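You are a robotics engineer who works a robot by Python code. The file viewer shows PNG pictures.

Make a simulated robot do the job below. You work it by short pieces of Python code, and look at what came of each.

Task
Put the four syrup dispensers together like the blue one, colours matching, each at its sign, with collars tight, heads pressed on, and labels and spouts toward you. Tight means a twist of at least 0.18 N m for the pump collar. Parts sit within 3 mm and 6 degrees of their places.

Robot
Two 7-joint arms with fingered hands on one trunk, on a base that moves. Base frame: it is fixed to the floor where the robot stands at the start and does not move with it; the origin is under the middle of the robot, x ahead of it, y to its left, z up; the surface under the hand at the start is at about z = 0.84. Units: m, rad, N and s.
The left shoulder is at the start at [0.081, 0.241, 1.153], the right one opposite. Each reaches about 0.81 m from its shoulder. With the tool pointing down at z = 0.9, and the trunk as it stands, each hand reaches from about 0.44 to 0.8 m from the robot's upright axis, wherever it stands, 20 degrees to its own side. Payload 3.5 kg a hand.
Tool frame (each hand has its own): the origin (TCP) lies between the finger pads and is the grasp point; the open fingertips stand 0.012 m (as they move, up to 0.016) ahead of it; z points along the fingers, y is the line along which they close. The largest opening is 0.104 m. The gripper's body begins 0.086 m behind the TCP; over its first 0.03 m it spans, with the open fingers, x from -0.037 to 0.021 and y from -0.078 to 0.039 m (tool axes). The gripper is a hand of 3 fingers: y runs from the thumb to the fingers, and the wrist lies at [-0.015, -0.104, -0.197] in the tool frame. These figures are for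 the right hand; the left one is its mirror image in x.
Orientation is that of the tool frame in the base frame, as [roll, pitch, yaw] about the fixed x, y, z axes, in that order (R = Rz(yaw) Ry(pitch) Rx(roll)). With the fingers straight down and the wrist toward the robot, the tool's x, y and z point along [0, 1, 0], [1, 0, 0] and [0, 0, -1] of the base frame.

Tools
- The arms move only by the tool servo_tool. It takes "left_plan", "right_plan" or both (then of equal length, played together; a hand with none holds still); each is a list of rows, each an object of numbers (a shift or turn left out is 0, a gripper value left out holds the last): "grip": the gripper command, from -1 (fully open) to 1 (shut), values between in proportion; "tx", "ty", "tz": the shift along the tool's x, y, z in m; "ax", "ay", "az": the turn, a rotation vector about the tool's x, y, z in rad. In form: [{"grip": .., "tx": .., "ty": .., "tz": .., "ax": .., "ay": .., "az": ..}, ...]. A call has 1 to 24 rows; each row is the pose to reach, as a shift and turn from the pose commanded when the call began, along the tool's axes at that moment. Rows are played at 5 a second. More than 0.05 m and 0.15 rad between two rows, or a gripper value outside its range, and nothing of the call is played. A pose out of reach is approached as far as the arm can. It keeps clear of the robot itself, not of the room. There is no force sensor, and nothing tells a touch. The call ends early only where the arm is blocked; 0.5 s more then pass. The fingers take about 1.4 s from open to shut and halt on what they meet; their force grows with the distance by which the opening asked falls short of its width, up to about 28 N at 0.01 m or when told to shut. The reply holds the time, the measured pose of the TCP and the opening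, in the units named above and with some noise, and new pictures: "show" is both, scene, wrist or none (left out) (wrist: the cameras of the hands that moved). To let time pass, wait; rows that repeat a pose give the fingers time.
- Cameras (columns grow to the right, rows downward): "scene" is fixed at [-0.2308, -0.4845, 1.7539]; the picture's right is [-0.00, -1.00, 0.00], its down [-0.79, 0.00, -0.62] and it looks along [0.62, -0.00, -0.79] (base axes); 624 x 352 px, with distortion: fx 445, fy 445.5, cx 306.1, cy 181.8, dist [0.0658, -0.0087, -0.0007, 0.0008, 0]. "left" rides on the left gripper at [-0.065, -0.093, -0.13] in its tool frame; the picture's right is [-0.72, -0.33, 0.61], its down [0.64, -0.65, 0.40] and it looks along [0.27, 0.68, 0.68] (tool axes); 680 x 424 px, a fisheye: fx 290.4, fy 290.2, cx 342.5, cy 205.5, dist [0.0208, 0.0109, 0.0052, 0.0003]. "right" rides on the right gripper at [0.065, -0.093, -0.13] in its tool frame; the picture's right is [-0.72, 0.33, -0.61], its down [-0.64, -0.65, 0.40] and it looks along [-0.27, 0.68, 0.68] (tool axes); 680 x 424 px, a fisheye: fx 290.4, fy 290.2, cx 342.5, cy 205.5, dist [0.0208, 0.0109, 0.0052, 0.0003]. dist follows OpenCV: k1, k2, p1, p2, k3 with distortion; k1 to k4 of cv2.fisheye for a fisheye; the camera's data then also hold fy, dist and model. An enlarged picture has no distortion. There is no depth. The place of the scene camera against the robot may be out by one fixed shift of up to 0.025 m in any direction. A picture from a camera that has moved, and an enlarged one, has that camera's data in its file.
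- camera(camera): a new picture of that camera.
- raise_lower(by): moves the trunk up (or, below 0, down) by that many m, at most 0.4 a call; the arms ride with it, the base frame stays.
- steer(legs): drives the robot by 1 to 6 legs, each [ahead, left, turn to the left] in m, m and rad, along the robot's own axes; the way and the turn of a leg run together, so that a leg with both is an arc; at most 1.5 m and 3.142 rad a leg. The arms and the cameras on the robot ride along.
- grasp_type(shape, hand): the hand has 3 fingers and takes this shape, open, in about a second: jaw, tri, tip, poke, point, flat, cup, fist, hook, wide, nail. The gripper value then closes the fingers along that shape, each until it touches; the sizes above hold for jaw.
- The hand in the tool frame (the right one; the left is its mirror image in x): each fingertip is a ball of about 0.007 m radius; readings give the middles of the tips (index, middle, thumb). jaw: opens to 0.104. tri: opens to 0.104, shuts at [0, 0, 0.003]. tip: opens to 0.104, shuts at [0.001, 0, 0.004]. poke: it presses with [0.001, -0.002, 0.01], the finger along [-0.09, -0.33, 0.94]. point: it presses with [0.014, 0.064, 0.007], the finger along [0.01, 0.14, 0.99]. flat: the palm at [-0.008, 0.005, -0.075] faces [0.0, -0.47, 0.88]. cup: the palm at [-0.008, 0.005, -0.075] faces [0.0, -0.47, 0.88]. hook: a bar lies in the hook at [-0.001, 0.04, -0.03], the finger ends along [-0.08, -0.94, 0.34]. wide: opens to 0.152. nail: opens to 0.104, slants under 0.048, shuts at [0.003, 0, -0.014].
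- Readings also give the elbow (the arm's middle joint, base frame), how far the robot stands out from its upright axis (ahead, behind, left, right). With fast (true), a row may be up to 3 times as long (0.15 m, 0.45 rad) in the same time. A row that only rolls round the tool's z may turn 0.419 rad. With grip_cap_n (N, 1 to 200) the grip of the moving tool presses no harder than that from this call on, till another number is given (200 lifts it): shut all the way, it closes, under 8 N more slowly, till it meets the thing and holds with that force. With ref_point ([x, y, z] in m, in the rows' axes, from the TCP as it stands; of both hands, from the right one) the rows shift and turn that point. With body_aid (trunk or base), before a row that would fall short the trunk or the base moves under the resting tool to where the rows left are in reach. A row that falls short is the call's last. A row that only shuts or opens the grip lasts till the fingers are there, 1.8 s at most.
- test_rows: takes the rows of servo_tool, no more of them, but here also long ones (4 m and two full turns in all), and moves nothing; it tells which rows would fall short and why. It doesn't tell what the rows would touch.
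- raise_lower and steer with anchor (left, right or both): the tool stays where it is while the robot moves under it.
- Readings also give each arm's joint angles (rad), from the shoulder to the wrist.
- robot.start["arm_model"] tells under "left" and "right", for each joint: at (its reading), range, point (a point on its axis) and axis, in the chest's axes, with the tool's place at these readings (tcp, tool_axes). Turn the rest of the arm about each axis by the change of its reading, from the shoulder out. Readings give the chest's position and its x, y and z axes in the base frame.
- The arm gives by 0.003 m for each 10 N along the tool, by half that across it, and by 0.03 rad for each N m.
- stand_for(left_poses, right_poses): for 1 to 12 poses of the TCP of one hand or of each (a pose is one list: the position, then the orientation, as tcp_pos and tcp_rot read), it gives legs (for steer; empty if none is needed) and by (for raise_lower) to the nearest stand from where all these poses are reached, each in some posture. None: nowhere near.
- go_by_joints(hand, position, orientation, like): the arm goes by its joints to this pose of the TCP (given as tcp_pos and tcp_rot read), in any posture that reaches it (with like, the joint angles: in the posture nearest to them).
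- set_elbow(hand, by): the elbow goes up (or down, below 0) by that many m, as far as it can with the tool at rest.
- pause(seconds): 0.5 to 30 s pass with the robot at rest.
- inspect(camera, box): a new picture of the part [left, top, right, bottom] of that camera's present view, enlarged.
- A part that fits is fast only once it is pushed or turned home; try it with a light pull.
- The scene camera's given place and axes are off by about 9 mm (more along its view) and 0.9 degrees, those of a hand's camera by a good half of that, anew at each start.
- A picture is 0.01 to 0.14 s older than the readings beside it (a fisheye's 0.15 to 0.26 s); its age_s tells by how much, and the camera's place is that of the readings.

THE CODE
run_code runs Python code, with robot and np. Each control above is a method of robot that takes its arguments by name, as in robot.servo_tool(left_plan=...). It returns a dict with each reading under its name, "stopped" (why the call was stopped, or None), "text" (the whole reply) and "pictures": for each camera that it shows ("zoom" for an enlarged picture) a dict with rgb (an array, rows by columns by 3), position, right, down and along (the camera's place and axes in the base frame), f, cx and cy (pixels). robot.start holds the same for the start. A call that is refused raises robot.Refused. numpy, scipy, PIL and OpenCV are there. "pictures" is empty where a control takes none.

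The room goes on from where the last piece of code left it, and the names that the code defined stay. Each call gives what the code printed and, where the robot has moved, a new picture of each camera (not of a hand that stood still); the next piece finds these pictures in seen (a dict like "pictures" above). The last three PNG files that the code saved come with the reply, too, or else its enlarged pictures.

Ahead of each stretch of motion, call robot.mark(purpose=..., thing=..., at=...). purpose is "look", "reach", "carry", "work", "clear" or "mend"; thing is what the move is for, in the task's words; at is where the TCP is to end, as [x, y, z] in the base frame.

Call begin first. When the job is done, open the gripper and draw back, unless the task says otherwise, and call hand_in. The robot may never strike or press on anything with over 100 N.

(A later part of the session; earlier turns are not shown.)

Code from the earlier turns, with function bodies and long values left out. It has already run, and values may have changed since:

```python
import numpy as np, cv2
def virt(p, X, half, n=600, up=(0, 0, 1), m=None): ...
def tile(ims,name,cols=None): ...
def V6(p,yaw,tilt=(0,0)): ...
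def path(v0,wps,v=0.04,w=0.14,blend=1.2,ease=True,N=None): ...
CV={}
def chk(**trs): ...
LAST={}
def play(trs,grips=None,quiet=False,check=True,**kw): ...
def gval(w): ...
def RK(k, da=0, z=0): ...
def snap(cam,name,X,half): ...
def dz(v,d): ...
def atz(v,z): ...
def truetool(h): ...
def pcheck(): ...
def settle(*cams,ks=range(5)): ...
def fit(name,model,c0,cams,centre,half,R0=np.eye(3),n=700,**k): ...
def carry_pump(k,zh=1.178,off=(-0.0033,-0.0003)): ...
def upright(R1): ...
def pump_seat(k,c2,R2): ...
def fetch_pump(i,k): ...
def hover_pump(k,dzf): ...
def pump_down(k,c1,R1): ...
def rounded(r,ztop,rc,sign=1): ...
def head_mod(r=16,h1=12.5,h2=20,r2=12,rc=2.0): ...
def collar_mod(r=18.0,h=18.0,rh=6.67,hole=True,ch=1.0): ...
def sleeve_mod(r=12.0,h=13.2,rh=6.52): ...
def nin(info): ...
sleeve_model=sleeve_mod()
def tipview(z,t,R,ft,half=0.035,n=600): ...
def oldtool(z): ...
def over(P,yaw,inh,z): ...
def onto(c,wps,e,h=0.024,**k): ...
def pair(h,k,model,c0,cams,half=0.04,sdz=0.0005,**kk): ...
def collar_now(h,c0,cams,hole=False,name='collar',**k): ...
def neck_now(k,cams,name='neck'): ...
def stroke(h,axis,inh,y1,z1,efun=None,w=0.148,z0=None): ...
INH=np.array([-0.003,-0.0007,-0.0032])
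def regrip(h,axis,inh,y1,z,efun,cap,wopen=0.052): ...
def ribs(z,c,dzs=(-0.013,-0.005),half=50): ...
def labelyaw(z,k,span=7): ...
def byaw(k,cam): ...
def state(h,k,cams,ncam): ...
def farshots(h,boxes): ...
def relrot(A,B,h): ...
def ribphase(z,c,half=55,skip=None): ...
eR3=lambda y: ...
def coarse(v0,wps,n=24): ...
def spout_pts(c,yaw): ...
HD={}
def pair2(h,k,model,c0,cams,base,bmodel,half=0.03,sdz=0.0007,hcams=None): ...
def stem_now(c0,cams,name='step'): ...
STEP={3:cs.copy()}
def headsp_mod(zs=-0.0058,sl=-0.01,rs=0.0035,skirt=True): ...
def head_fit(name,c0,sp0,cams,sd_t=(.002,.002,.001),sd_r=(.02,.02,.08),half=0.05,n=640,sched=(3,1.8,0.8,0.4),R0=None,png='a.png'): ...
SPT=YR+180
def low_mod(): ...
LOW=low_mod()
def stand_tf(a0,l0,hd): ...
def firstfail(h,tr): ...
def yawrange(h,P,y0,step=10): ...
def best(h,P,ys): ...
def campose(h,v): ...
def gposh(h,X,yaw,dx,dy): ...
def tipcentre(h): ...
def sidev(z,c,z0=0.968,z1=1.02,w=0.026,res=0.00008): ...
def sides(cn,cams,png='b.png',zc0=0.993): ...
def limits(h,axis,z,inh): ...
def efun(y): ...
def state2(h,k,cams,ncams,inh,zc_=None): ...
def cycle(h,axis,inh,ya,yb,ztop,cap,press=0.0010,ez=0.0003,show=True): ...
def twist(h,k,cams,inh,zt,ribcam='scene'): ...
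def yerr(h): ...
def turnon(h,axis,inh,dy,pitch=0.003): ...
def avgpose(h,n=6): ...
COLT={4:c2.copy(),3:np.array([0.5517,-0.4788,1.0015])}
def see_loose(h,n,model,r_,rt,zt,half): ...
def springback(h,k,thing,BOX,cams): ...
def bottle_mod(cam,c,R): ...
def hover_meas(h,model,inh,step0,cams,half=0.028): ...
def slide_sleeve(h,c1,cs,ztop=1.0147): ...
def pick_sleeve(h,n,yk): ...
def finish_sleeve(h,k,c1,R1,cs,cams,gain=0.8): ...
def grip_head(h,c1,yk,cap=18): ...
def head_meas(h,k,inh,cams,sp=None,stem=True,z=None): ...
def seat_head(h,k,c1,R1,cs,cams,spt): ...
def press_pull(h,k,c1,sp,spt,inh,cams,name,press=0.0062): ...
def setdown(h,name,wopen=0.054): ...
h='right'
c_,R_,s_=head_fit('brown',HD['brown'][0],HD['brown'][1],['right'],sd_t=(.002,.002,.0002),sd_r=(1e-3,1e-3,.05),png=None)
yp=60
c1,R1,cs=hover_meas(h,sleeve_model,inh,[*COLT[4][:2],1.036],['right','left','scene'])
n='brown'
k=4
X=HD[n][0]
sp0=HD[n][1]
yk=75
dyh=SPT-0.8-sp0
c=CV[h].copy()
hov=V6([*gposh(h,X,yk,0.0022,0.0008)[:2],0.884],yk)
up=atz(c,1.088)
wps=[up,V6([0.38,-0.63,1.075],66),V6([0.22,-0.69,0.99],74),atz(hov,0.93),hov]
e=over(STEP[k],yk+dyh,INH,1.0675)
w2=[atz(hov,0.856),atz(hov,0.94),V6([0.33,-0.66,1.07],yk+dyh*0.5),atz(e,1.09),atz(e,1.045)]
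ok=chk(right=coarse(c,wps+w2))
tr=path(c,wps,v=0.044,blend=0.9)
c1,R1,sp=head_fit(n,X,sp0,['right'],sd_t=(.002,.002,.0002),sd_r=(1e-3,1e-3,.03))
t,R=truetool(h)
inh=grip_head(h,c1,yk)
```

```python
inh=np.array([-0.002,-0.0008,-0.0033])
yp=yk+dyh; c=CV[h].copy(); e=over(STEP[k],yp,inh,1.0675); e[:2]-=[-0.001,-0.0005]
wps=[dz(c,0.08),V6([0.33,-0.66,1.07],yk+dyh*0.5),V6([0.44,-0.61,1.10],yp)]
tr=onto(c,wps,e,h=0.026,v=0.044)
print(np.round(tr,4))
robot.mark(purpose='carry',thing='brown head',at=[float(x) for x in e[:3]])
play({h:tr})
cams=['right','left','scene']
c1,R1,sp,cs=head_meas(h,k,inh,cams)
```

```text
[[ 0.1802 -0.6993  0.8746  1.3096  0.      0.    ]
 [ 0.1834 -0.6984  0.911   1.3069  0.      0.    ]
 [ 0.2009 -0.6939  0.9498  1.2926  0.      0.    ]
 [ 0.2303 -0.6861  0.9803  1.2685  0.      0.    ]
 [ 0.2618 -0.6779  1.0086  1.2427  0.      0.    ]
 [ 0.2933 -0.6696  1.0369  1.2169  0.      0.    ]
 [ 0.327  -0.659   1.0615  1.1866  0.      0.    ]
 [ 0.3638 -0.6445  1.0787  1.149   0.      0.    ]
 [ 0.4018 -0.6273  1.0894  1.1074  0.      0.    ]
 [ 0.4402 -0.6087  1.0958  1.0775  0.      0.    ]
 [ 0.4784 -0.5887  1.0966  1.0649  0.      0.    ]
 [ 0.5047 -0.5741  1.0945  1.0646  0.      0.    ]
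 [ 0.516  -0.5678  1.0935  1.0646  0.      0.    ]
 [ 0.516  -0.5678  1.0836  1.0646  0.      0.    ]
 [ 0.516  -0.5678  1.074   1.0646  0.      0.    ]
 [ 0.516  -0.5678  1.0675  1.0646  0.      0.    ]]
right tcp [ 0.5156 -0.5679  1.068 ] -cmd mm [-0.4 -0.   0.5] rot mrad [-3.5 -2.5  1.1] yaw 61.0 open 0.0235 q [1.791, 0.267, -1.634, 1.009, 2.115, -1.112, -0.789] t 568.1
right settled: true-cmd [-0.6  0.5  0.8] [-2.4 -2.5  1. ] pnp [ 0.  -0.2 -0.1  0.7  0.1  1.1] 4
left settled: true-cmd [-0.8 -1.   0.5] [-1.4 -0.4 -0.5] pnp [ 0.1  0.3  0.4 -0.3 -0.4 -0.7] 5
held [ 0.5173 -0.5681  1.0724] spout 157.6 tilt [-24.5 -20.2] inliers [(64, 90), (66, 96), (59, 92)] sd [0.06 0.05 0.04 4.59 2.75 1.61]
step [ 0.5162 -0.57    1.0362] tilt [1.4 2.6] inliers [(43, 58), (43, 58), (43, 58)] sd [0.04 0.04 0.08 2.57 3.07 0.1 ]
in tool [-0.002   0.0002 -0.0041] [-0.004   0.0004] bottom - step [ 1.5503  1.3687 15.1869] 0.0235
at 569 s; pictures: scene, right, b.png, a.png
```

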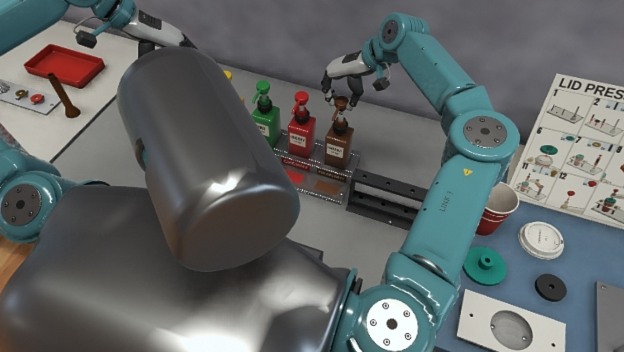

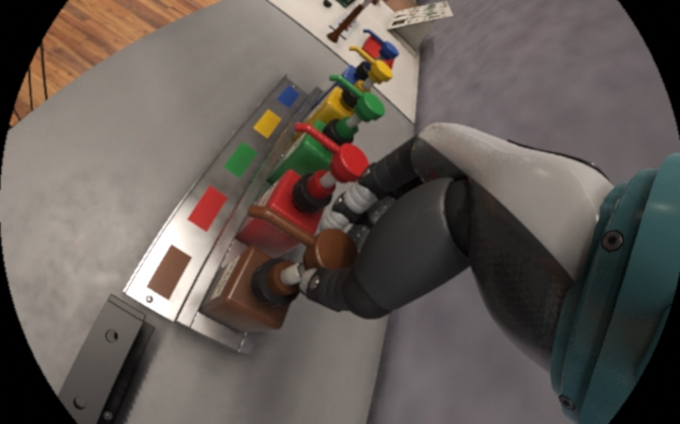

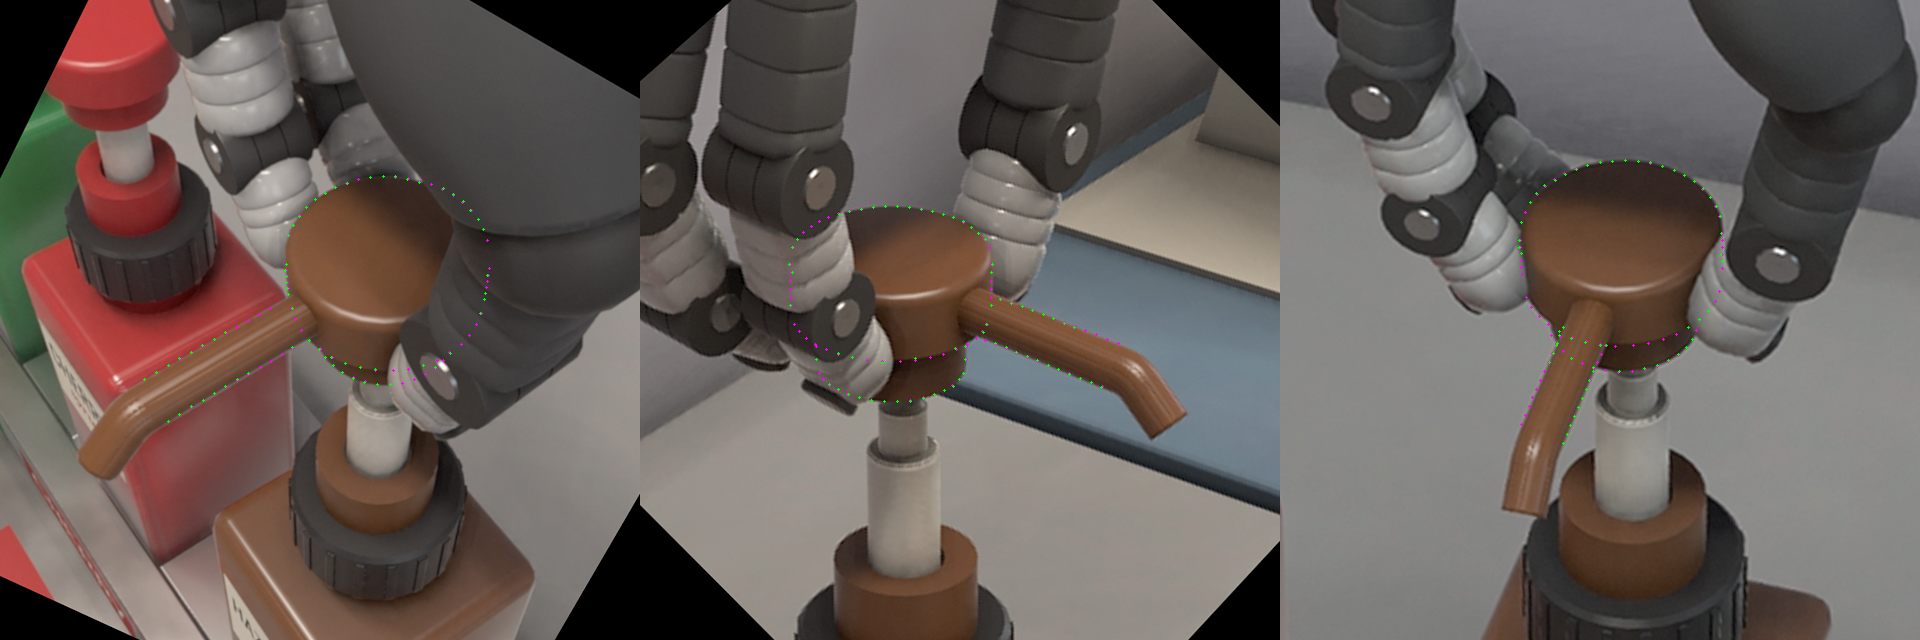

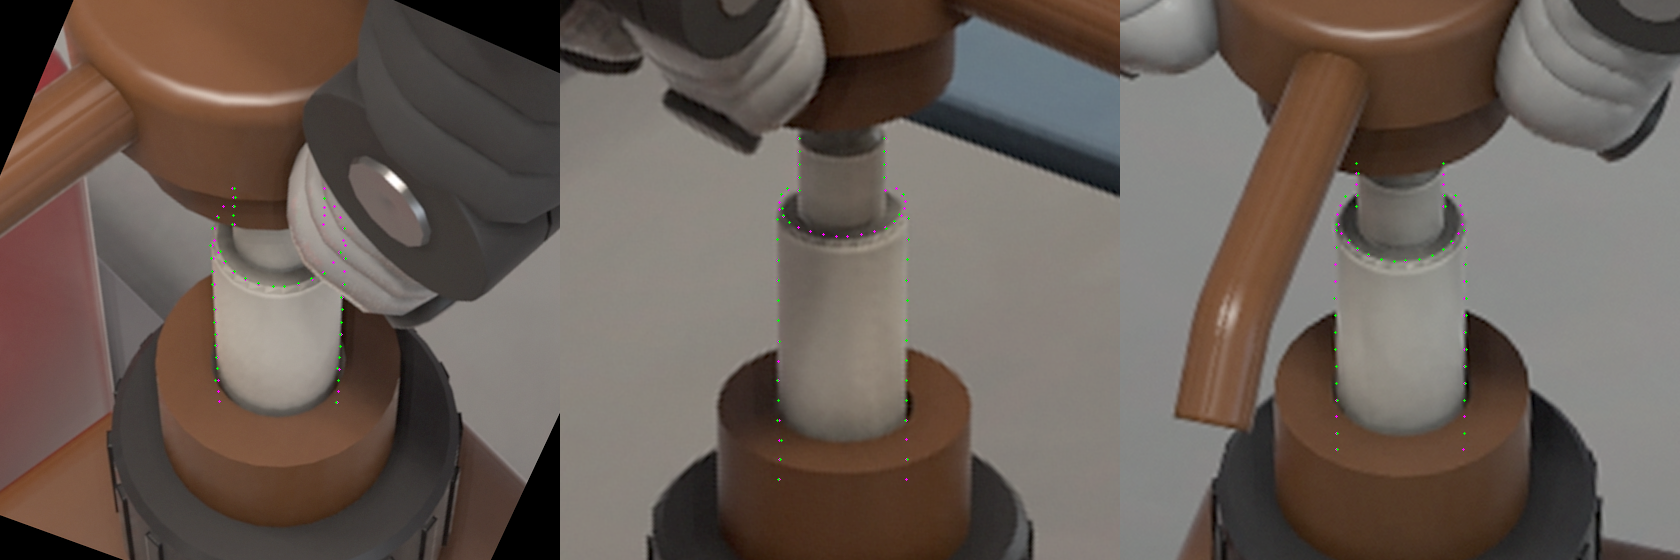

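```python
c1,R1,inh=seat_head(h,k,c1,R1,cs,cams,SPT-0.8)
sp=np.degrees(np.arctan2(R1[1,0],R1[0,0]))
```

```text
[-0.0012 -0.0018 -0.0052  0.0064  0.0244  0.0203]
right tcp [ 0.5152 -0.5703  1.0632] -cmd mm [ 0.4 -0.6  0.9] rot mrad [-0.1 -5.8 -6.4] yaw 61.4 open 0.0235 q [1.768, 0.271, -1.62, 0.984, 2.135, -1.127, -0.812] t 569.3
right settled: true-cmd [-0.6 -0.9  0.8] [ 0.2 -4.2 -5.2] pnp [-0.5  0.3 -0.7  0.7 -1.7  0.3] 4
left settled: true-cmd [-0.8 -1.1  0.6] [-1.3 -0.4 -0.6] pnp [ 0.1  0.4  0.3 -0.4 -0.4 -0.8] 5
held [ 0.5161 -0.5715  1.0672] spout 157.8 tilt [-0.9 -3.3] inliers [(64, 90), (63, 96), (59, 92)] sd [0.06 0.06 0.04 4.73 2.73 1.7 ]
step [ 0.5161 -0.5699  1.0362] tilt [-5.3 -1.1] inliers [(44, 58), (42, 58), (40, 58)] sd [0.05 0.04 0.08 2.81 3.21 0.1 ]
in tool [-0.002   0.0001 -0.0041] [-0.004   0.0004] bottom - step [ 0.0957 -1.6331  9.9997] 0.0235
right tcp [ 0.513  -0.569   1.0539] -cmd mm [-1.8 -0.7 -0.2] rot mrad [-1.3 -2.8 -5.3] yaw 61.4 open 0.0235 q [1.754, 0.274, -1.62, 0.995, 2.124, -1.114, -0.812] t 571.0
right settled: true-cmd [-1.3 -0.9  0.6] [ 0.2 -5.2 -4.8] pnp [ 0.5  0.3 -0.4  1.7  2.2 -0.5] 4
left settled: true-cmd [-0.7 -1.   0.5] [-1.4 -0.3 -0.6] pnp [ 0.1  0.3  0.4 -0.3 -0.4 -0.7] 5
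held [ 0.5162 -0.5706  1.0589] spout 159.4 tilt [ 1.8 12.7] inliers [(48, 90), (69, 96), (61, 92)] sd [0.06 0.06 0.04 4.64 2.75 1.77]
in tool [-0.0029  0.0002 -0.0042] [-0.0038 -0.0003] bottom - step [-0.2752 -0.4994  1.6525] 0.0235
at 572 s; pictures: scene, right, a.png, b.png
```

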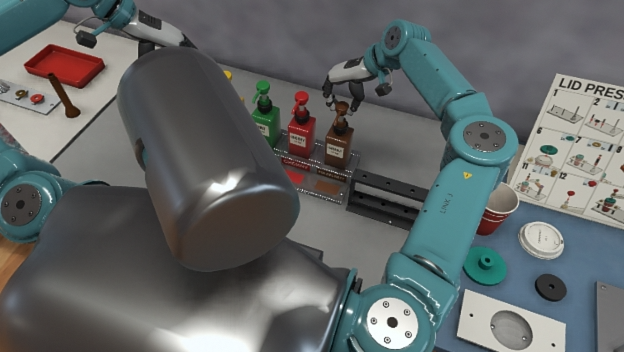

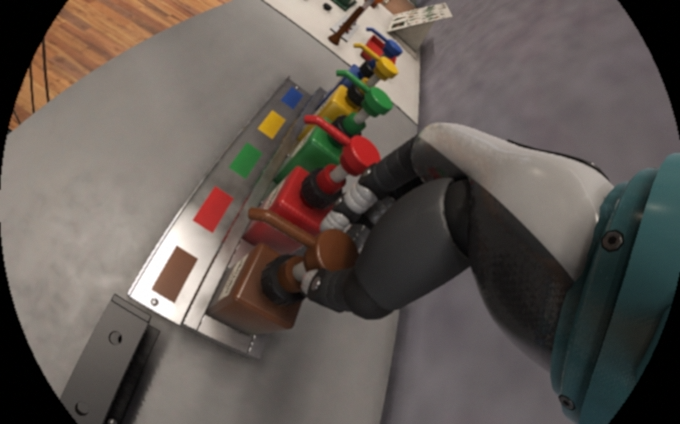

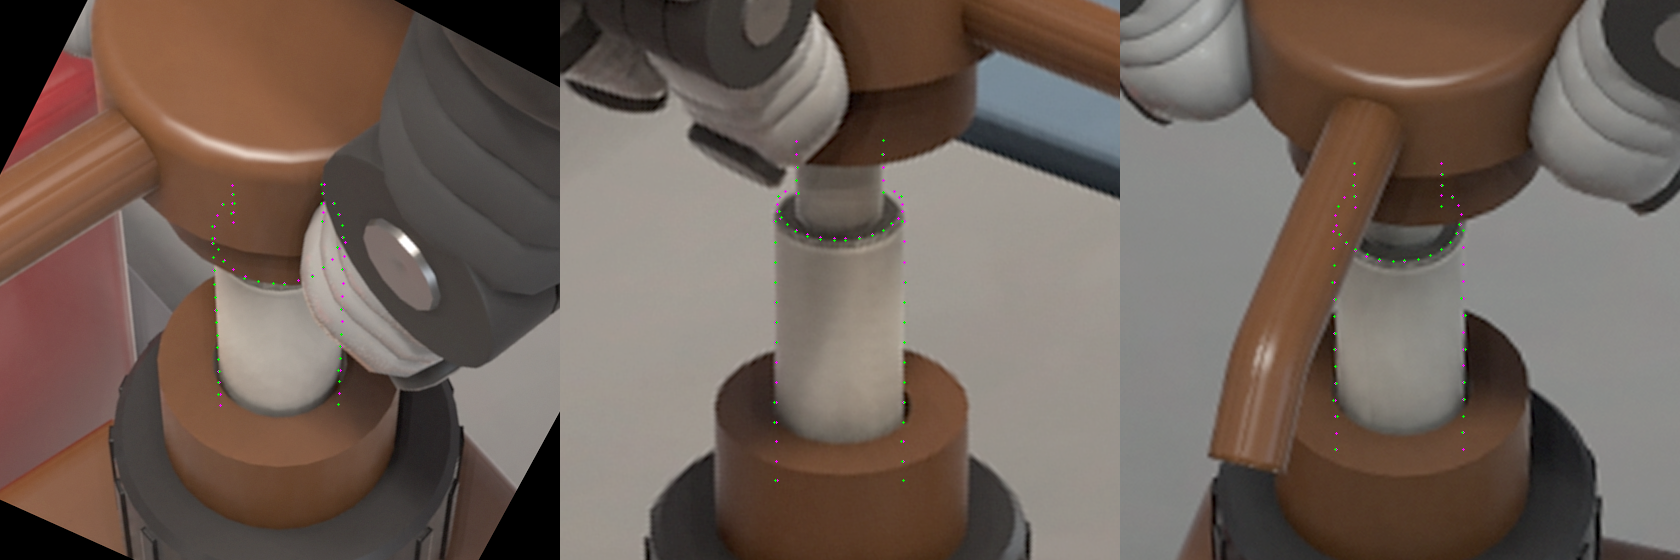

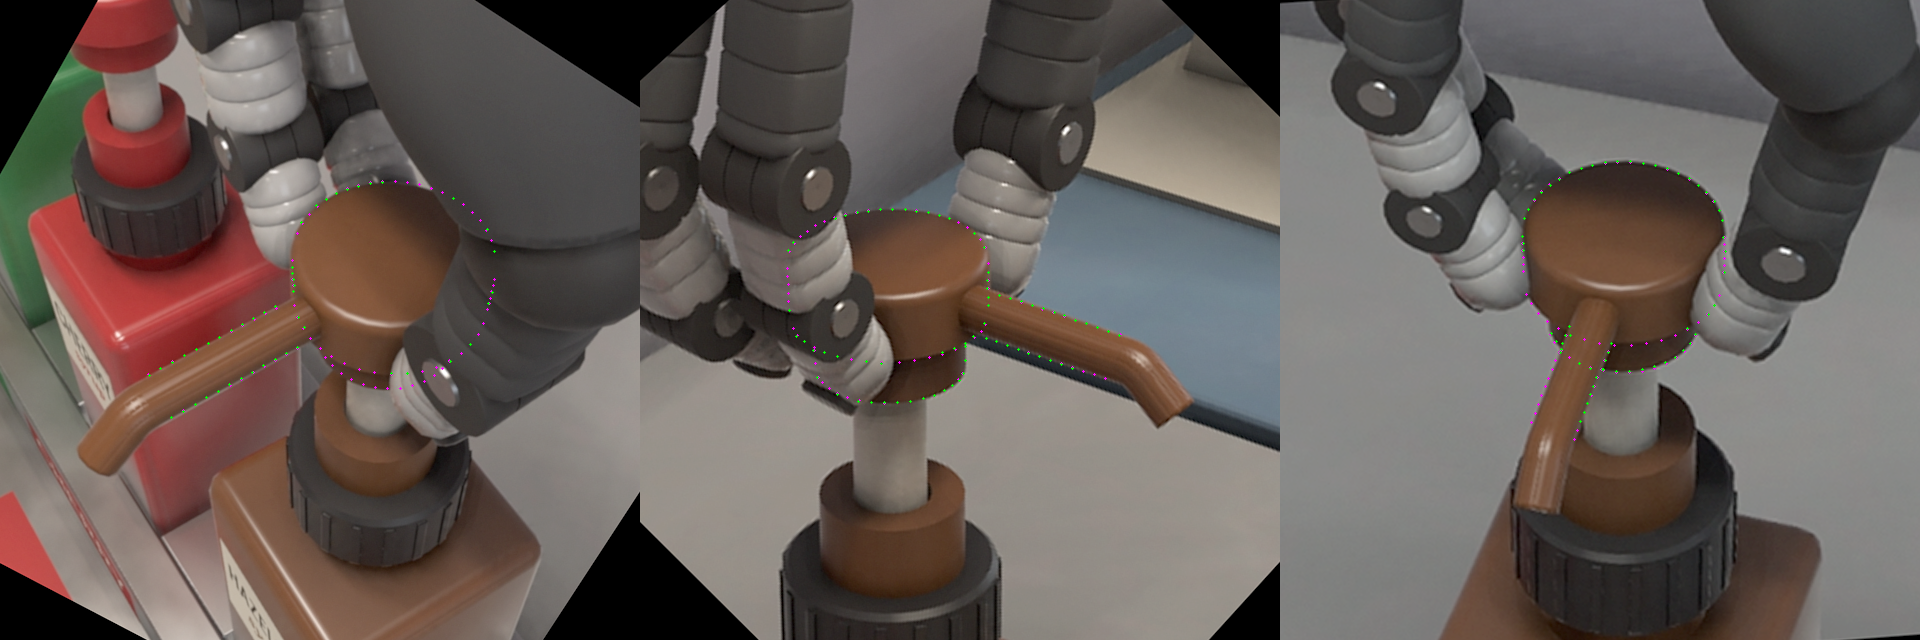

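```python
res=press_pull(h,k,c1,sp,SPT-0.8,inh,cams,'brown')
print(res)
```

```text
right tcp [ 0.5138 -0.5691  1.0516] -cmd mm [-0.9 -1.3  5.7] rot mrad [ 0.8 -9.1 -3.5] yaw 60.2 open 0.0241 q [1.747, 0.279, -1.621, 1.011, 2.11, -1.091, -0.789] t 572.9
right settled: true-cmd [-0.5 -0.9  6. ] [  1.4 -10.   -3.5] pnp [ 0.3 -0.3  0.3  0.7  0.9 -0. ] 4
left settled: true-cmd [-1.3 -0.8  0.6] [-1.7 -0.4 -0.9] pnp [ 0.4 -0.2  1.5  2.2  0.  -0.1] 5
held [ 0.5162 -0.5701  1.0566] spout 157.7 tilt [ 9.  -1.6] inliers [(58, 90), (65, 96), (54, 92)] sd [0.06 0.05 0.04 4.17 2.57 1.84]
in tool [-0.0023 -0.0002 -0.0048] [-0.0055 -0.0002] bottom - step [ 0.1223  0.0885 -0.6423] 0.0241
right tcp [ 0.5129 -0.5686  1.0532] -cmd mm [-1.9 -0.9 -0.9] rot mrad [-1.4 -2.5 -1.9] yaw 60.2 open 0.0233 q [1.751, 0.281, -1.62, 1.012, 2.108, -1.1, -0.785] t 574.3
right settled: true-cmd [-1.2 -1.1 -0.6] [-0.7 -5.4 -1.9] pnp [ 0.2  0.6  0.1  0.2  2.  -1.1] 4
left settled: true-cmd [-0.8 -0.9  0.5] [-2.1 -1.1 -0.8] pnp [ 0.4 -0.3  0.8  0.8  0.7 -1.6] 5
held [ 0.5156 -0.57    1.0571] spout 158.5 tilt [13.7 25.2] inliers [(59, 90), (52, 96), (73, 92)] sd [0.06 0.06 0.04 4.68 3.06 1.88]
in tool [-0.0022  0.0001 -0.0037] [-0.0033  0.0003] bottom - step [-1.1262  0.3311 -0.1617] 0.0232
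low [ 0.5152 -0.5701  1.002 ] tilt [-14.9 -15.3] inliers [(67, 90), (67, 90), (67, 90)] sd [0.03 0.03 0.05 2.4  2.27 0.1 ]
head-collar [ 0.3528  0.1191 55.1024]
(array([ 0.5156, -0.57  ,  1.0571]), array([ 0.5152, -0.5701,  1.002 ]))
at 575 s; pictures: scene, b.png, a.png
```

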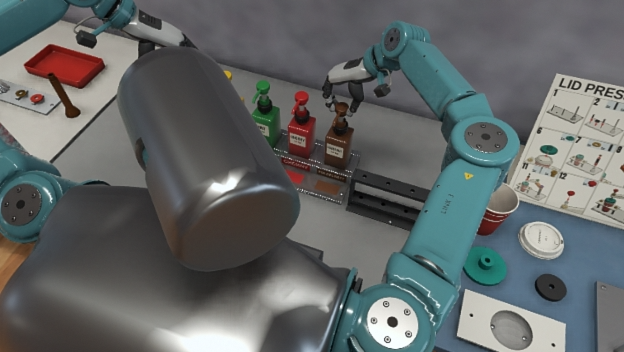

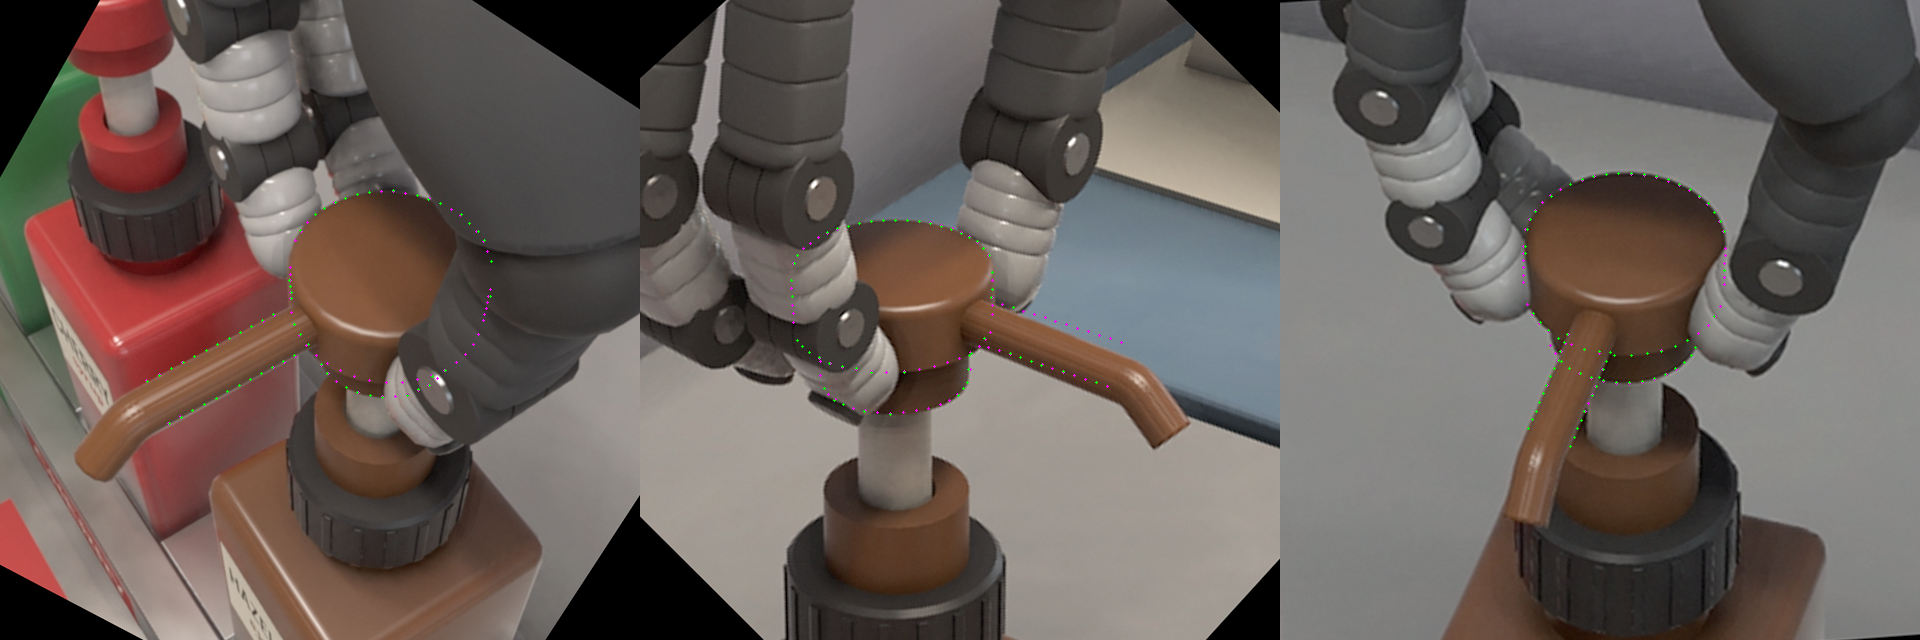

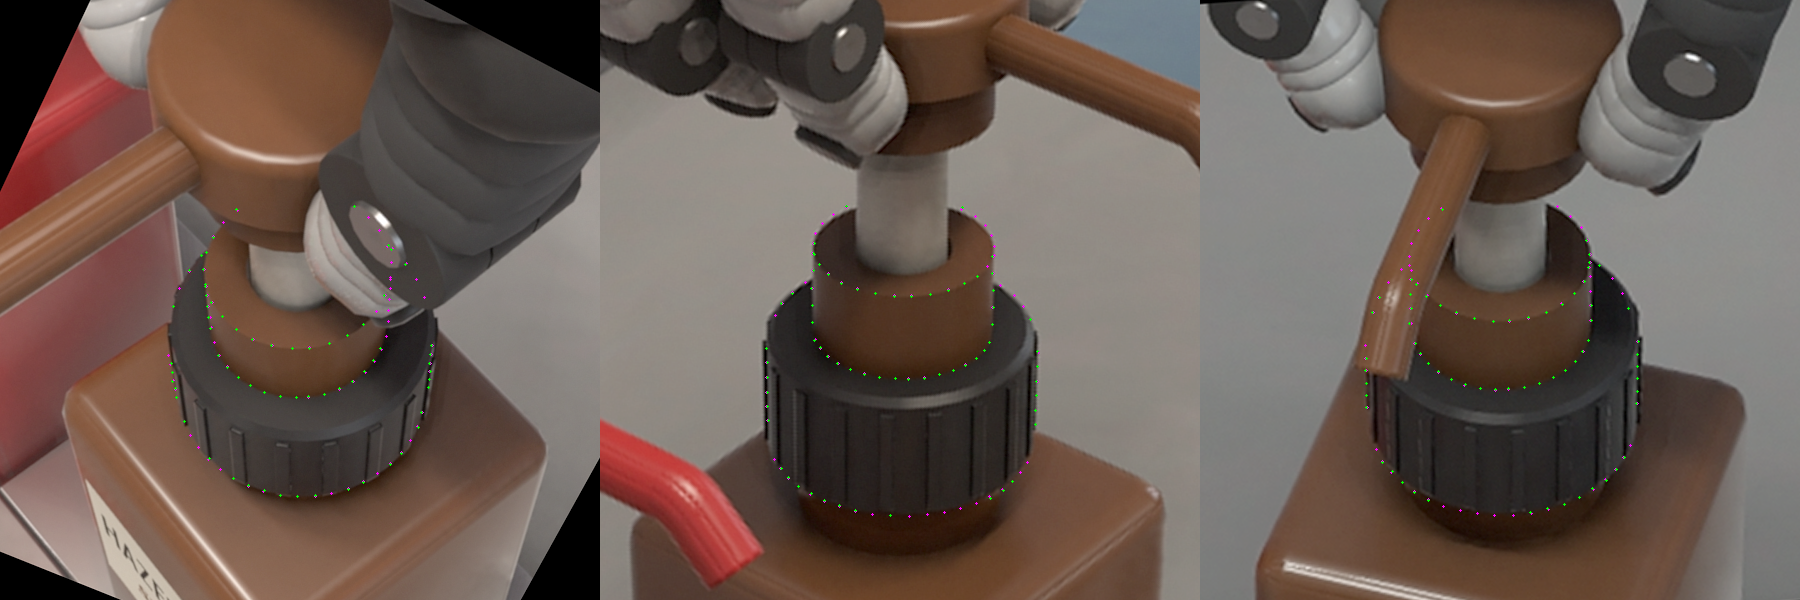

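```python
a=CV[h].copy()
robot.mark(purpose='work',thing='light pull on the brown head',at=[float(a[0]),float(a[1]),float(a[2]+0.002)])
play({h:np.array([dz(a,0.002)])})
c1,R1,sp,_=head_meas(h,k,inh,cams,SPT-0.8,stem=False,z=1.0590)
c2,R2,ov=fit('low',LOW,[c1[0],c1[1],1.0035],cams,0.004,0.04,n=600,sd_t=(.002,.002,.002),sd_r=(.01,.01,1e-4),sched=(2.5,1.5,0.8,0.4)); tile(ov,'a.png'); print('head-collar',(c1-c2)*1e3)
```

```text
right tcp [ 0.5157 -0.569   1.0549] -cmd mm [ 0.9 -1.2 -1.2] rot mrad [-0.2 -4.5 -2. ] yaw 60.2 open 0.0232 q [1.754, 0.279, -1.616, 1.011, 2.11, -1.103, -0.785] t 575.4
right settled: true-cmd [-0.3 -1.3 -1.1] [ 1.3 -3.  -1.7] pnp [-0.6  0.  -0.8  1.4 -1.1  1.3] 4
left settled: true-cmd [-0.8 -0.9  0.3] [-2.  -0.9 -0.8] pnp [ 0.4 -0.3  0.8  0.8  0.7 -1.6] 5
held [ 0.5159 -0.57    1.0589] spout 157.5 tilt [-5.8  5.5] inliers [(63, 90), (64, 96), (66, 92)] sd [0.06 0.06 0.04 4.52 2.8  1.89]
in tool [-0.0016 -0.0001 -0.004 ] [-0.0033  0.0003] bottom - step [-0.3721 -0.1347  1.667 ] 0.0232
low [ 0.5158 -0.5703  1.004 ] tilt [-10.1 -18.4] inliers [(65, 90), (61, 90), (68, 90)] sd [0.03 0.03 0.05 2.39 2.22 0.1 ]
head-collar [ 0.1109  0.2298 54.907 ]
at 576 s; pictures: scene, b.png, a.png
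```

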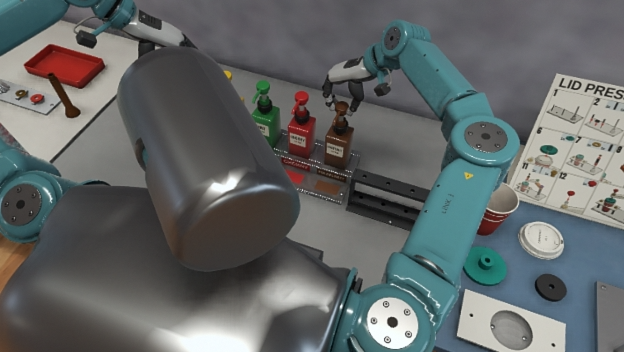

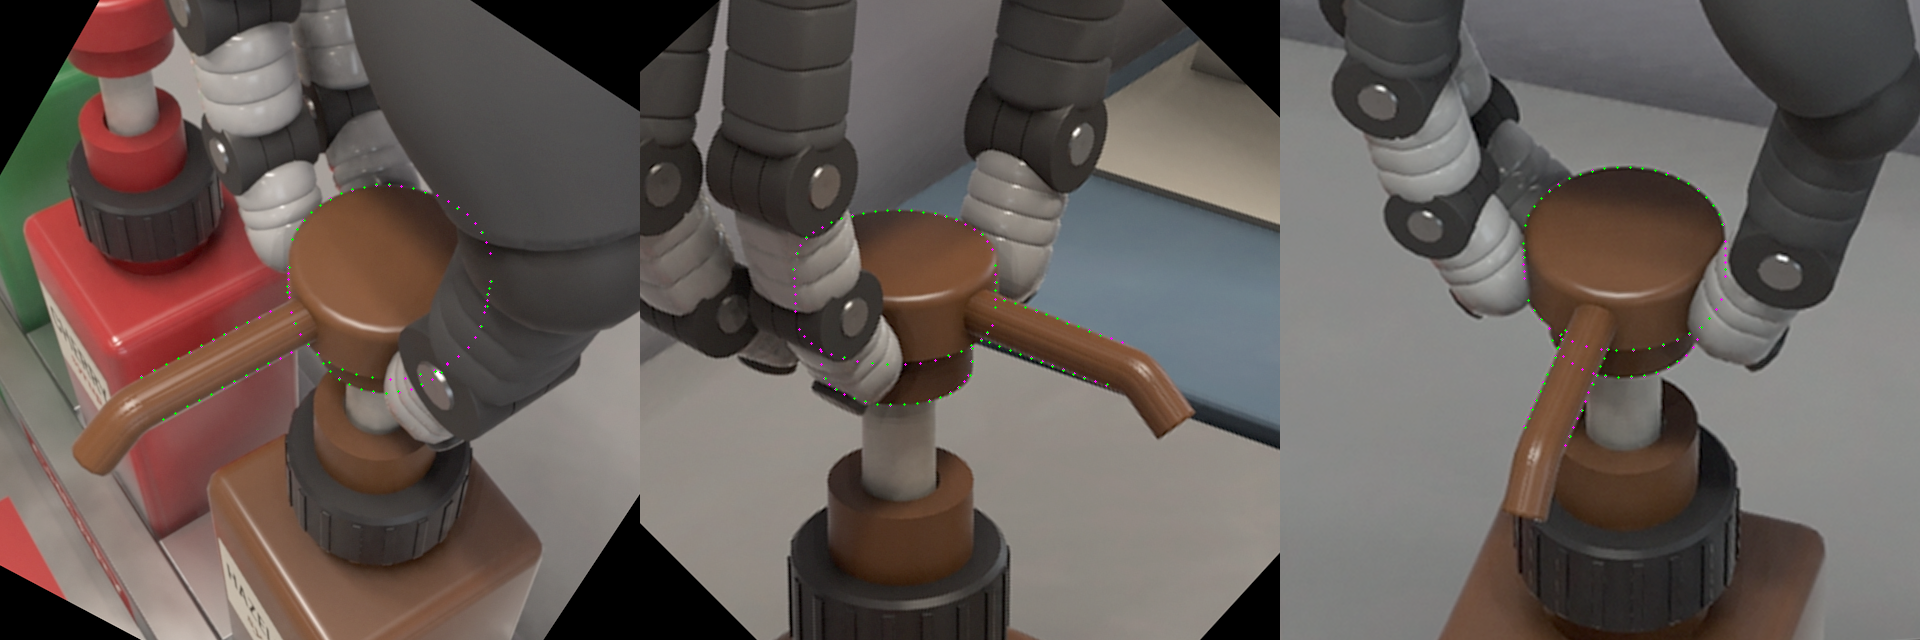

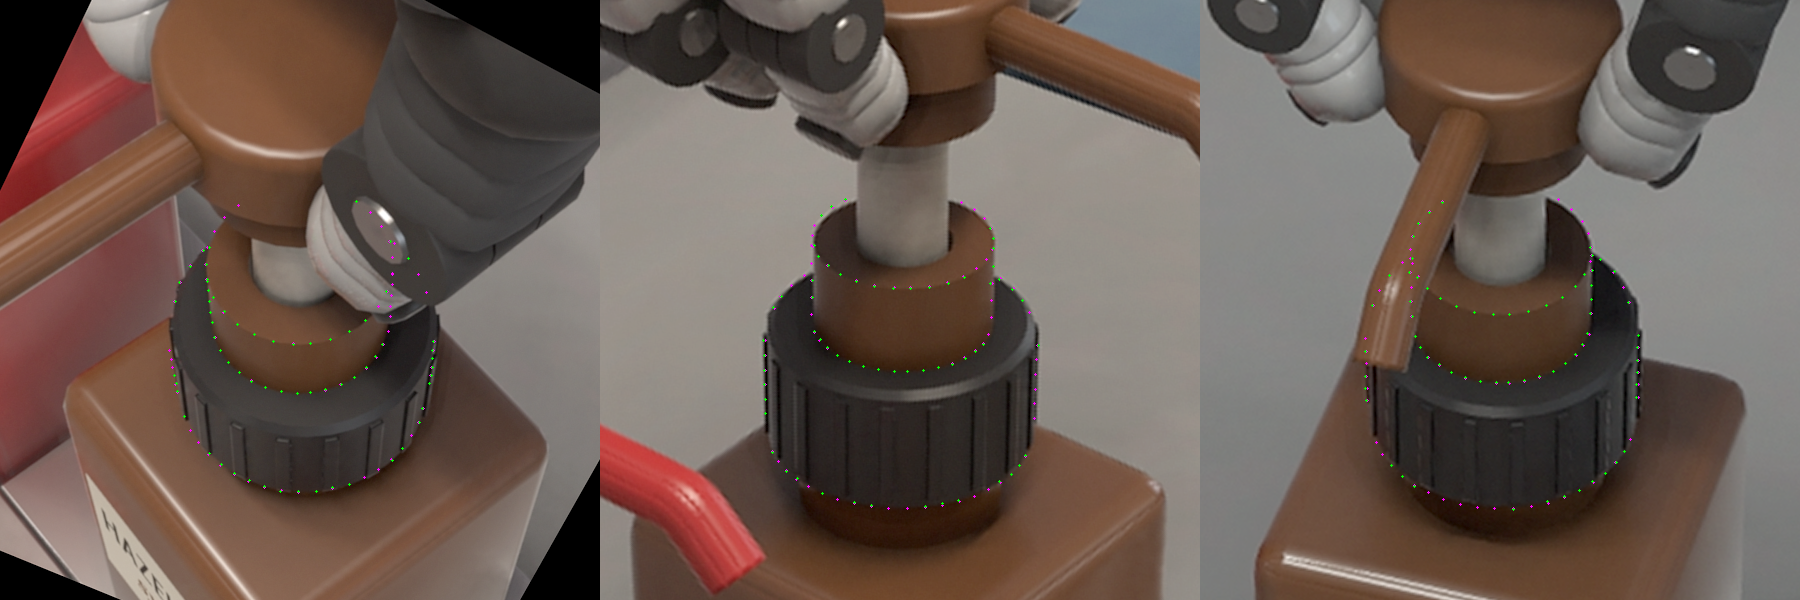

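```python
c=CV[h].copy(); d_=dz(c,-0.0038)
end=V6([0.30,-0.74,1.14],45)
robot.mark(purpose='clear',thing='brown dispenser',at=[float(x) for x in end[:3]])
play({h:np.array([dz(c,-0.0022),d_,d_,d_])},{h:[1,1,1,gval(0.054)]})
tr=path(CV[h].copy(),[atz(d_,1.105),V6([0.46,-0.615,1.135],56),end],v=0.044)
print(np.round(tr,3))
```

```text
right tcp [ 0.5127 -0.5677  1.0525] -cmd mm [-2.   0.   0.2] rot mrad [-1.6 -2.5 -3. ] yaw 60.2 open 0.0528 q [1.768, 0.281, -1.66, 1.016, 2.147, -1.08, -0.796] t 577.9
[[ 0.514 -0.568  1.072  1.05   0.025  0.02 ]
 [ 0.501 -0.58   1.105  1.032  0.018  0.015]
 [ 0.472 -0.604  1.126  0.994  0.008  0.006]
 [ 0.439 -0.632  1.134  0.952  0.001  0.001]
 [ 0.404 -0.659  1.137  0.91  -0.     0.   ]
 [ 0.369 -0.686  1.138  0.869 -0.     0.   ]
 [ 0.335 -0.713  1.139  0.827 -0.     0.   ]
 [ 0.31  -0.732  1.14   0.798 -0.     0.   ]
 [ 0.3   -0.74   1.14   0.785  0.     0.   ]]
at 578 s; pictures: scene, right
```

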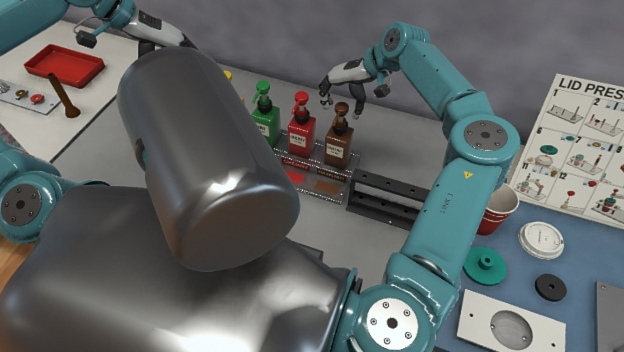

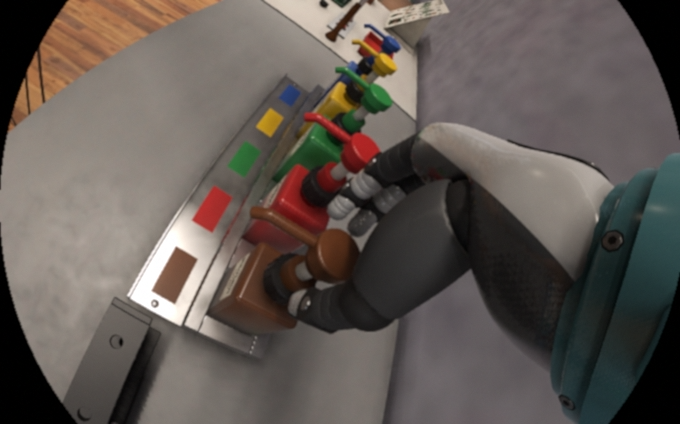

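```python
r=robot.camera(camera='scene')
print(r['text'][:900])
print(CV['right'], LAST['right_opening'])
print(np.round(tr,3))
```

```text
taken
[ 0.5148 -0.5677  1.0523  1.0509  0.0248  0.0199] 0.0528
[[ 0.514 -0.568  1.072  1.05   0.025  0.02 ]
 [ 0.501 -0.58   1.105  1.032  0.018  0.015]
 [ 0.472 -0.604  1.126  0.994  0.008  0.006]
 [ 0.439 -0.632  1.134  0.952  0.001  0.001]
 [ 0.404 -0.659  1.137  0.91  -0.     0.   ]
 [ 0.369 -0.686  1.138  0.869 -0.     0.   ]
 [ 0.335 -0.713  1.139  0.827 -0.     0.   ]
 [ 0.31  -0.732  1.14   0.798 -0.     0.   ]
 [ 0.3   -0.74   1.14   0.785  0.     0.   ]]
at 578 s; pictures: none, as the robot has not moved
```

```python
c=CV['right'].copy(); end=V6([0.30,-0.74,1.14],45)
tr=path(c,[atz(c,1.125),V6([0.44,-0.63,1.14],54),end],v=0.044)
print(np.round(tr,3))
robot.mark(purpose='clear',thing='brown dispenser',at=[float(x) for x in end[:3]])
play({'right':tr})
settle('right','left','scene')
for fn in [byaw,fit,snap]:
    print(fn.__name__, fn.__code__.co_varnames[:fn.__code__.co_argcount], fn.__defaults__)
print(STEP, COLT)
```

```text
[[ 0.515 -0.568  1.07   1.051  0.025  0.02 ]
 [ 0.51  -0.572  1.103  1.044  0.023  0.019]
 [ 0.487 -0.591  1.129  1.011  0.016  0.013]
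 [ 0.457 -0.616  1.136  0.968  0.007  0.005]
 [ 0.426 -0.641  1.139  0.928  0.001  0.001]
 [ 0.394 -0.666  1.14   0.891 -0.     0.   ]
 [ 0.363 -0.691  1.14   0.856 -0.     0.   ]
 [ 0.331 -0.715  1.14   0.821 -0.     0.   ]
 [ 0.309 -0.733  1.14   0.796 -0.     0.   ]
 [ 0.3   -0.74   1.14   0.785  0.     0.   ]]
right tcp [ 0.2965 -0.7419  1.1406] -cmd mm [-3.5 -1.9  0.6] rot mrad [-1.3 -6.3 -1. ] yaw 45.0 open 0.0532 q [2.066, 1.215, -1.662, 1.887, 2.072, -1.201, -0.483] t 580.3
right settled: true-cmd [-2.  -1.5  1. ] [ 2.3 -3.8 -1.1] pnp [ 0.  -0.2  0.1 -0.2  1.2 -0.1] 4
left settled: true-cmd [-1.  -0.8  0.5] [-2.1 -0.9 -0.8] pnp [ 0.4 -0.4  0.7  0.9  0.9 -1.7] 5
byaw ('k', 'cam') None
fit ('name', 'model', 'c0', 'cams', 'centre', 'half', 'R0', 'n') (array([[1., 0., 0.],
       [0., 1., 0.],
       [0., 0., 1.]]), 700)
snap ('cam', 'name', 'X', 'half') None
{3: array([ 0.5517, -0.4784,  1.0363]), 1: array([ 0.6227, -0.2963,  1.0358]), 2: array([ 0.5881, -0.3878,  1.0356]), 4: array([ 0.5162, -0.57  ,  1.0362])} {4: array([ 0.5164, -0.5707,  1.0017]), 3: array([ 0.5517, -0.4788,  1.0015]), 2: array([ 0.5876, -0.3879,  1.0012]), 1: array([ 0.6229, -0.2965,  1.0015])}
at 581 s; pictures: scene, right, 3230_zoom.png, 3231_zoom.png, 3232_zoom.png
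```

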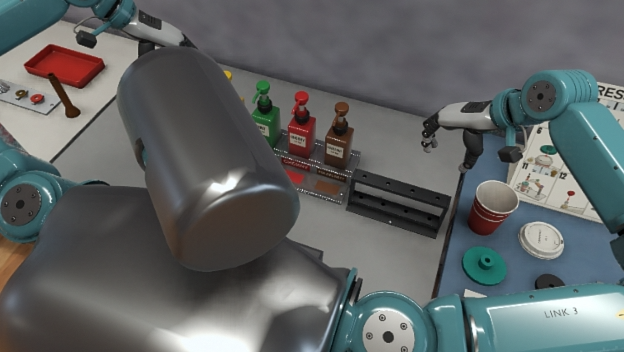

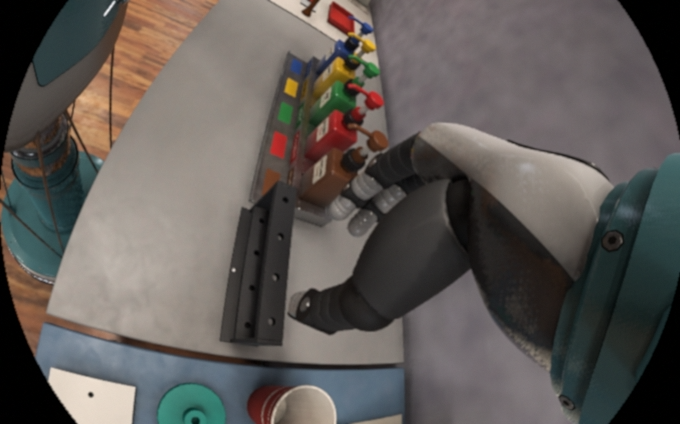

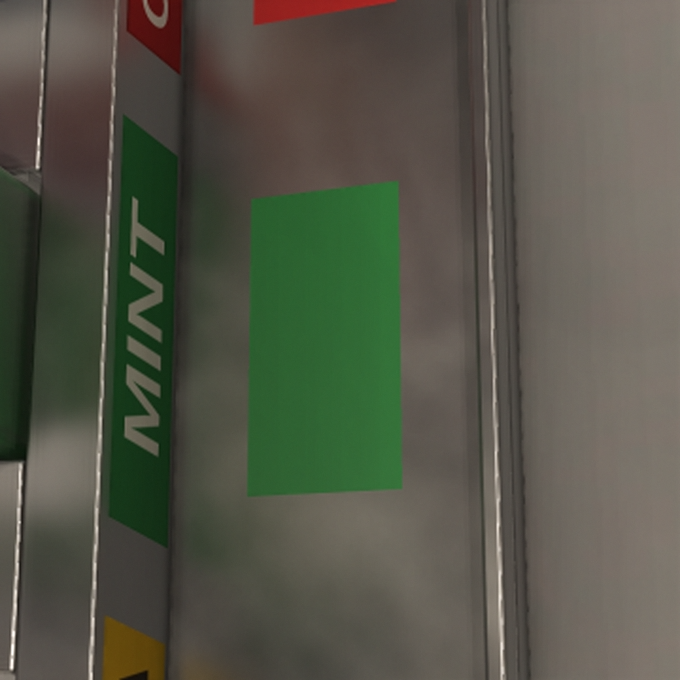

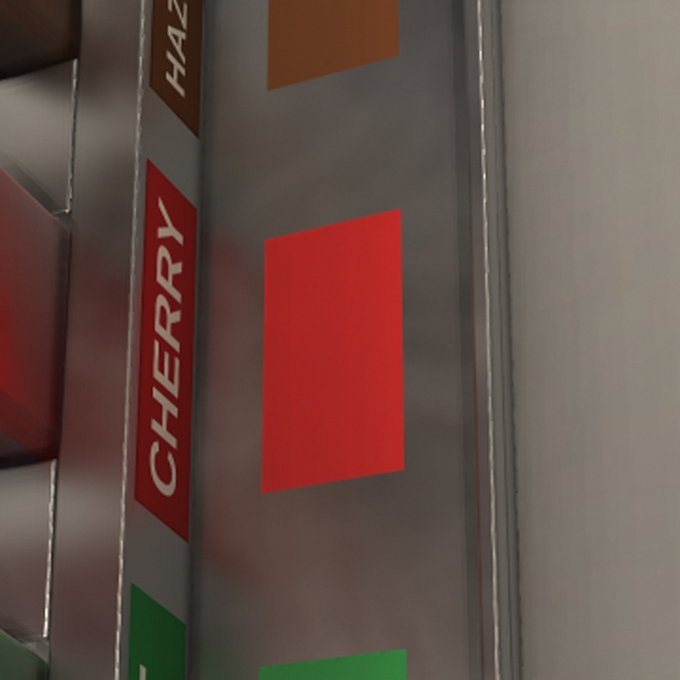

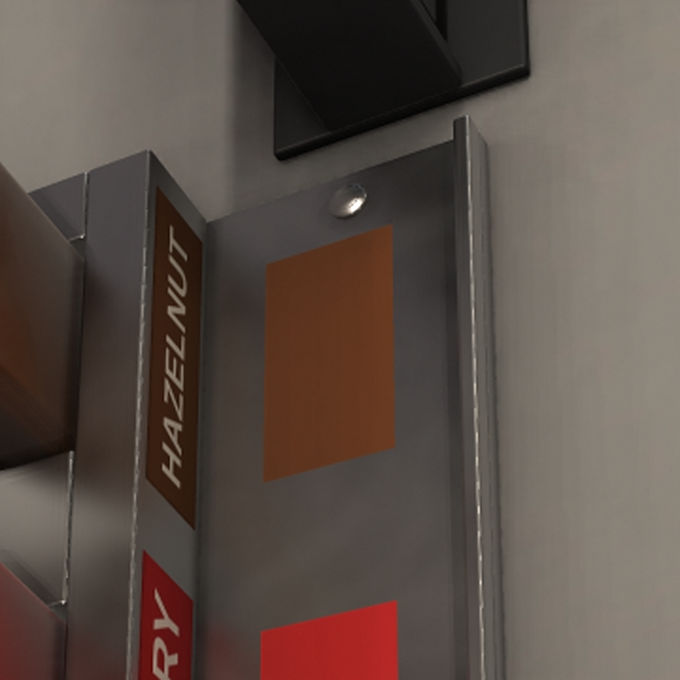

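```python
from PIL import Image
names={0:'blue',1:'yellow',2:'green',3:'red',4:'brown'}
P0=STEP[1]+(STEP[1]-STEP[4])/3
FIN={}
ims=[]
for kk in range(5):
    p=P0 if kk==0 else STEP[kk]
    cs_=['right','left']+(['scene'] if kk>=2 else [])
    if kk in (1,2): cs_=[c_ for c_ in cs_ if c_!='left'] if kk==2 else cs_
    try:
        c1,R1,sp=head_fit(names[kk],[p[0],p[1],1.0568],SPT-0.5,cs_,png='h%d.png'%kk,n=420,sd_t=(.002,.002,.0015),sd_r=(.02,.02,.08))
        c2,R2,ov=fit('low',LOW,[c1[0],c1[1],1.0015],cs_,0.004,0.04,n=420,sd_t=(.002,.002,.002),sd_r=(.01,.01,1e-4),sched=(2.5,1.5,0.8,0.4)); tile(ov,'l%d.png'%kk)
        print('   ',names[kk],'head-collar',np.round((c1-c2)*1e3,1),'RK',RK(kk))
        FIN[kk]=(c1,sp,c2)
    except Exception as ex:
        print(kk,'err',repr(ex))
def stack(fs,out):
    im=[Image.open(f) for f in fs]; W=max(i.width for i in im); H=sum(i.height for i in im)
    o=Image.new('RGB',(W,H)); y=0
    for i in im: o.paste(i,(0,y)); y+=i.height
    o.save(out)
stack(['h%d.png'%i for i in FIN],'a.png'); stack(['l%d.png'%i for i in FIN],'b.png')
mid=(STEP[2]+np.array([0,0,-0.07]))
z=snap('right','all',mid,0.22); v=virt(z,mid,0.2,1100)
print(type(v), v.keys() if hasattr(v,'keys') else None)
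Image.fromarray(v['rgb']).save('c.png')
```

```text
blue [ 0.6585 -0.205   1.0564] spout 158.6 tilt [-14.    4.8] inliers [(71, 98), (81, 92)] sd [0.06 0.04 0.03 3.09 2.11 1.94]
low [ 0.6584 -0.205   1.0016] tilt [-2.6  1.3] inliers [(58, 90), (74, 90)] sd [0.05 0.03 0.05 2.52 2.98 0.1 ]
    blue head-collar [ 0.1  0.1 54.8] RK [ 0.6582 -0.205   0.    ]
yellow [ 0.6224 -0.2952  1.0565] spout 158.6 tilt [-21.6  -2. ] inliers [(74, 98), (38, 92)] sd [0.07 0.08 0.05 3.41 2.37 2.81]
low [ 0.6218 -0.2952  1.0013] tilt [ -8.7 -11.6] inliers [(46, 90), (48, 90)] sd [0.06 0.05 0.06 4.43 3.75 0.1 ]
    yellow head-collar [ 0.6  0.  55.2] RK [ 0.6228 -0.2964  0.    ]
green [ 0.5885 -0.3878  1.0564] spout 158.3 tilt [-11.5  10.3] inliers [(84, 98), (90, 94)] sd [0.08 0.04 0.05 3.42 2.44 2.64]
low [ 0.5884 -0.3877  1.001 ] tilt [ 8.3 17.7] inliers [(54, 90), (63, 90)] sd [0.08 0.04 0.07 2.51 3.52 0.1 ]
    green head-collar [ 0.  -0.1 55.4] RK [ 0.5873 -0.3877  0.    ]
red [ 0.5518 -0.4789  1.0566] spout 158.3 tilt [-11.1   5.2] inliers [(86, 96), (67, 94), (78, 92)] sd [0.06 0.04 0.03 3.64 2.13 1.77]
low [ 0.5514 -0.4788  1.0013] tilt [-12.9  -6. ] inliers [(46, 90), (63, 90), (50, 90)] sd [0.04 0.04 0.04 2.46 2.48 0.1 ]
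    red head-collar [ 0.4 -0.1 55.2] RK [ 0.5519 -0.4791  0.    ]
brown [ 0.5165 -0.5698  1.0566] spout 157.7 tilt [-10.5   2.6] inliers [(87, 96), (69, 96), (72, 92)] sd [0.05 0.04 0.03 3.89 2.28 1.47]
low [ 0.5164 -0.5701  1.0015] tilt [ -6.6 -15.6] inliers [(60, 90), (53, 90), (64, 90)] sd [0.04 0.03 0.04 2.29 2.44 0.1 ]
    brown head-collar [ 0.   0.3 55.1] RK [ 0.5164 -0.5704  0.    ]
<class 'dict'> dict_keys(['position', 'right', 'down', 'along', 'f', 'cx', 'cy', 'rgb', 'cam'])
at 581 s; pictures: h4.png, l4.png, c.png
```

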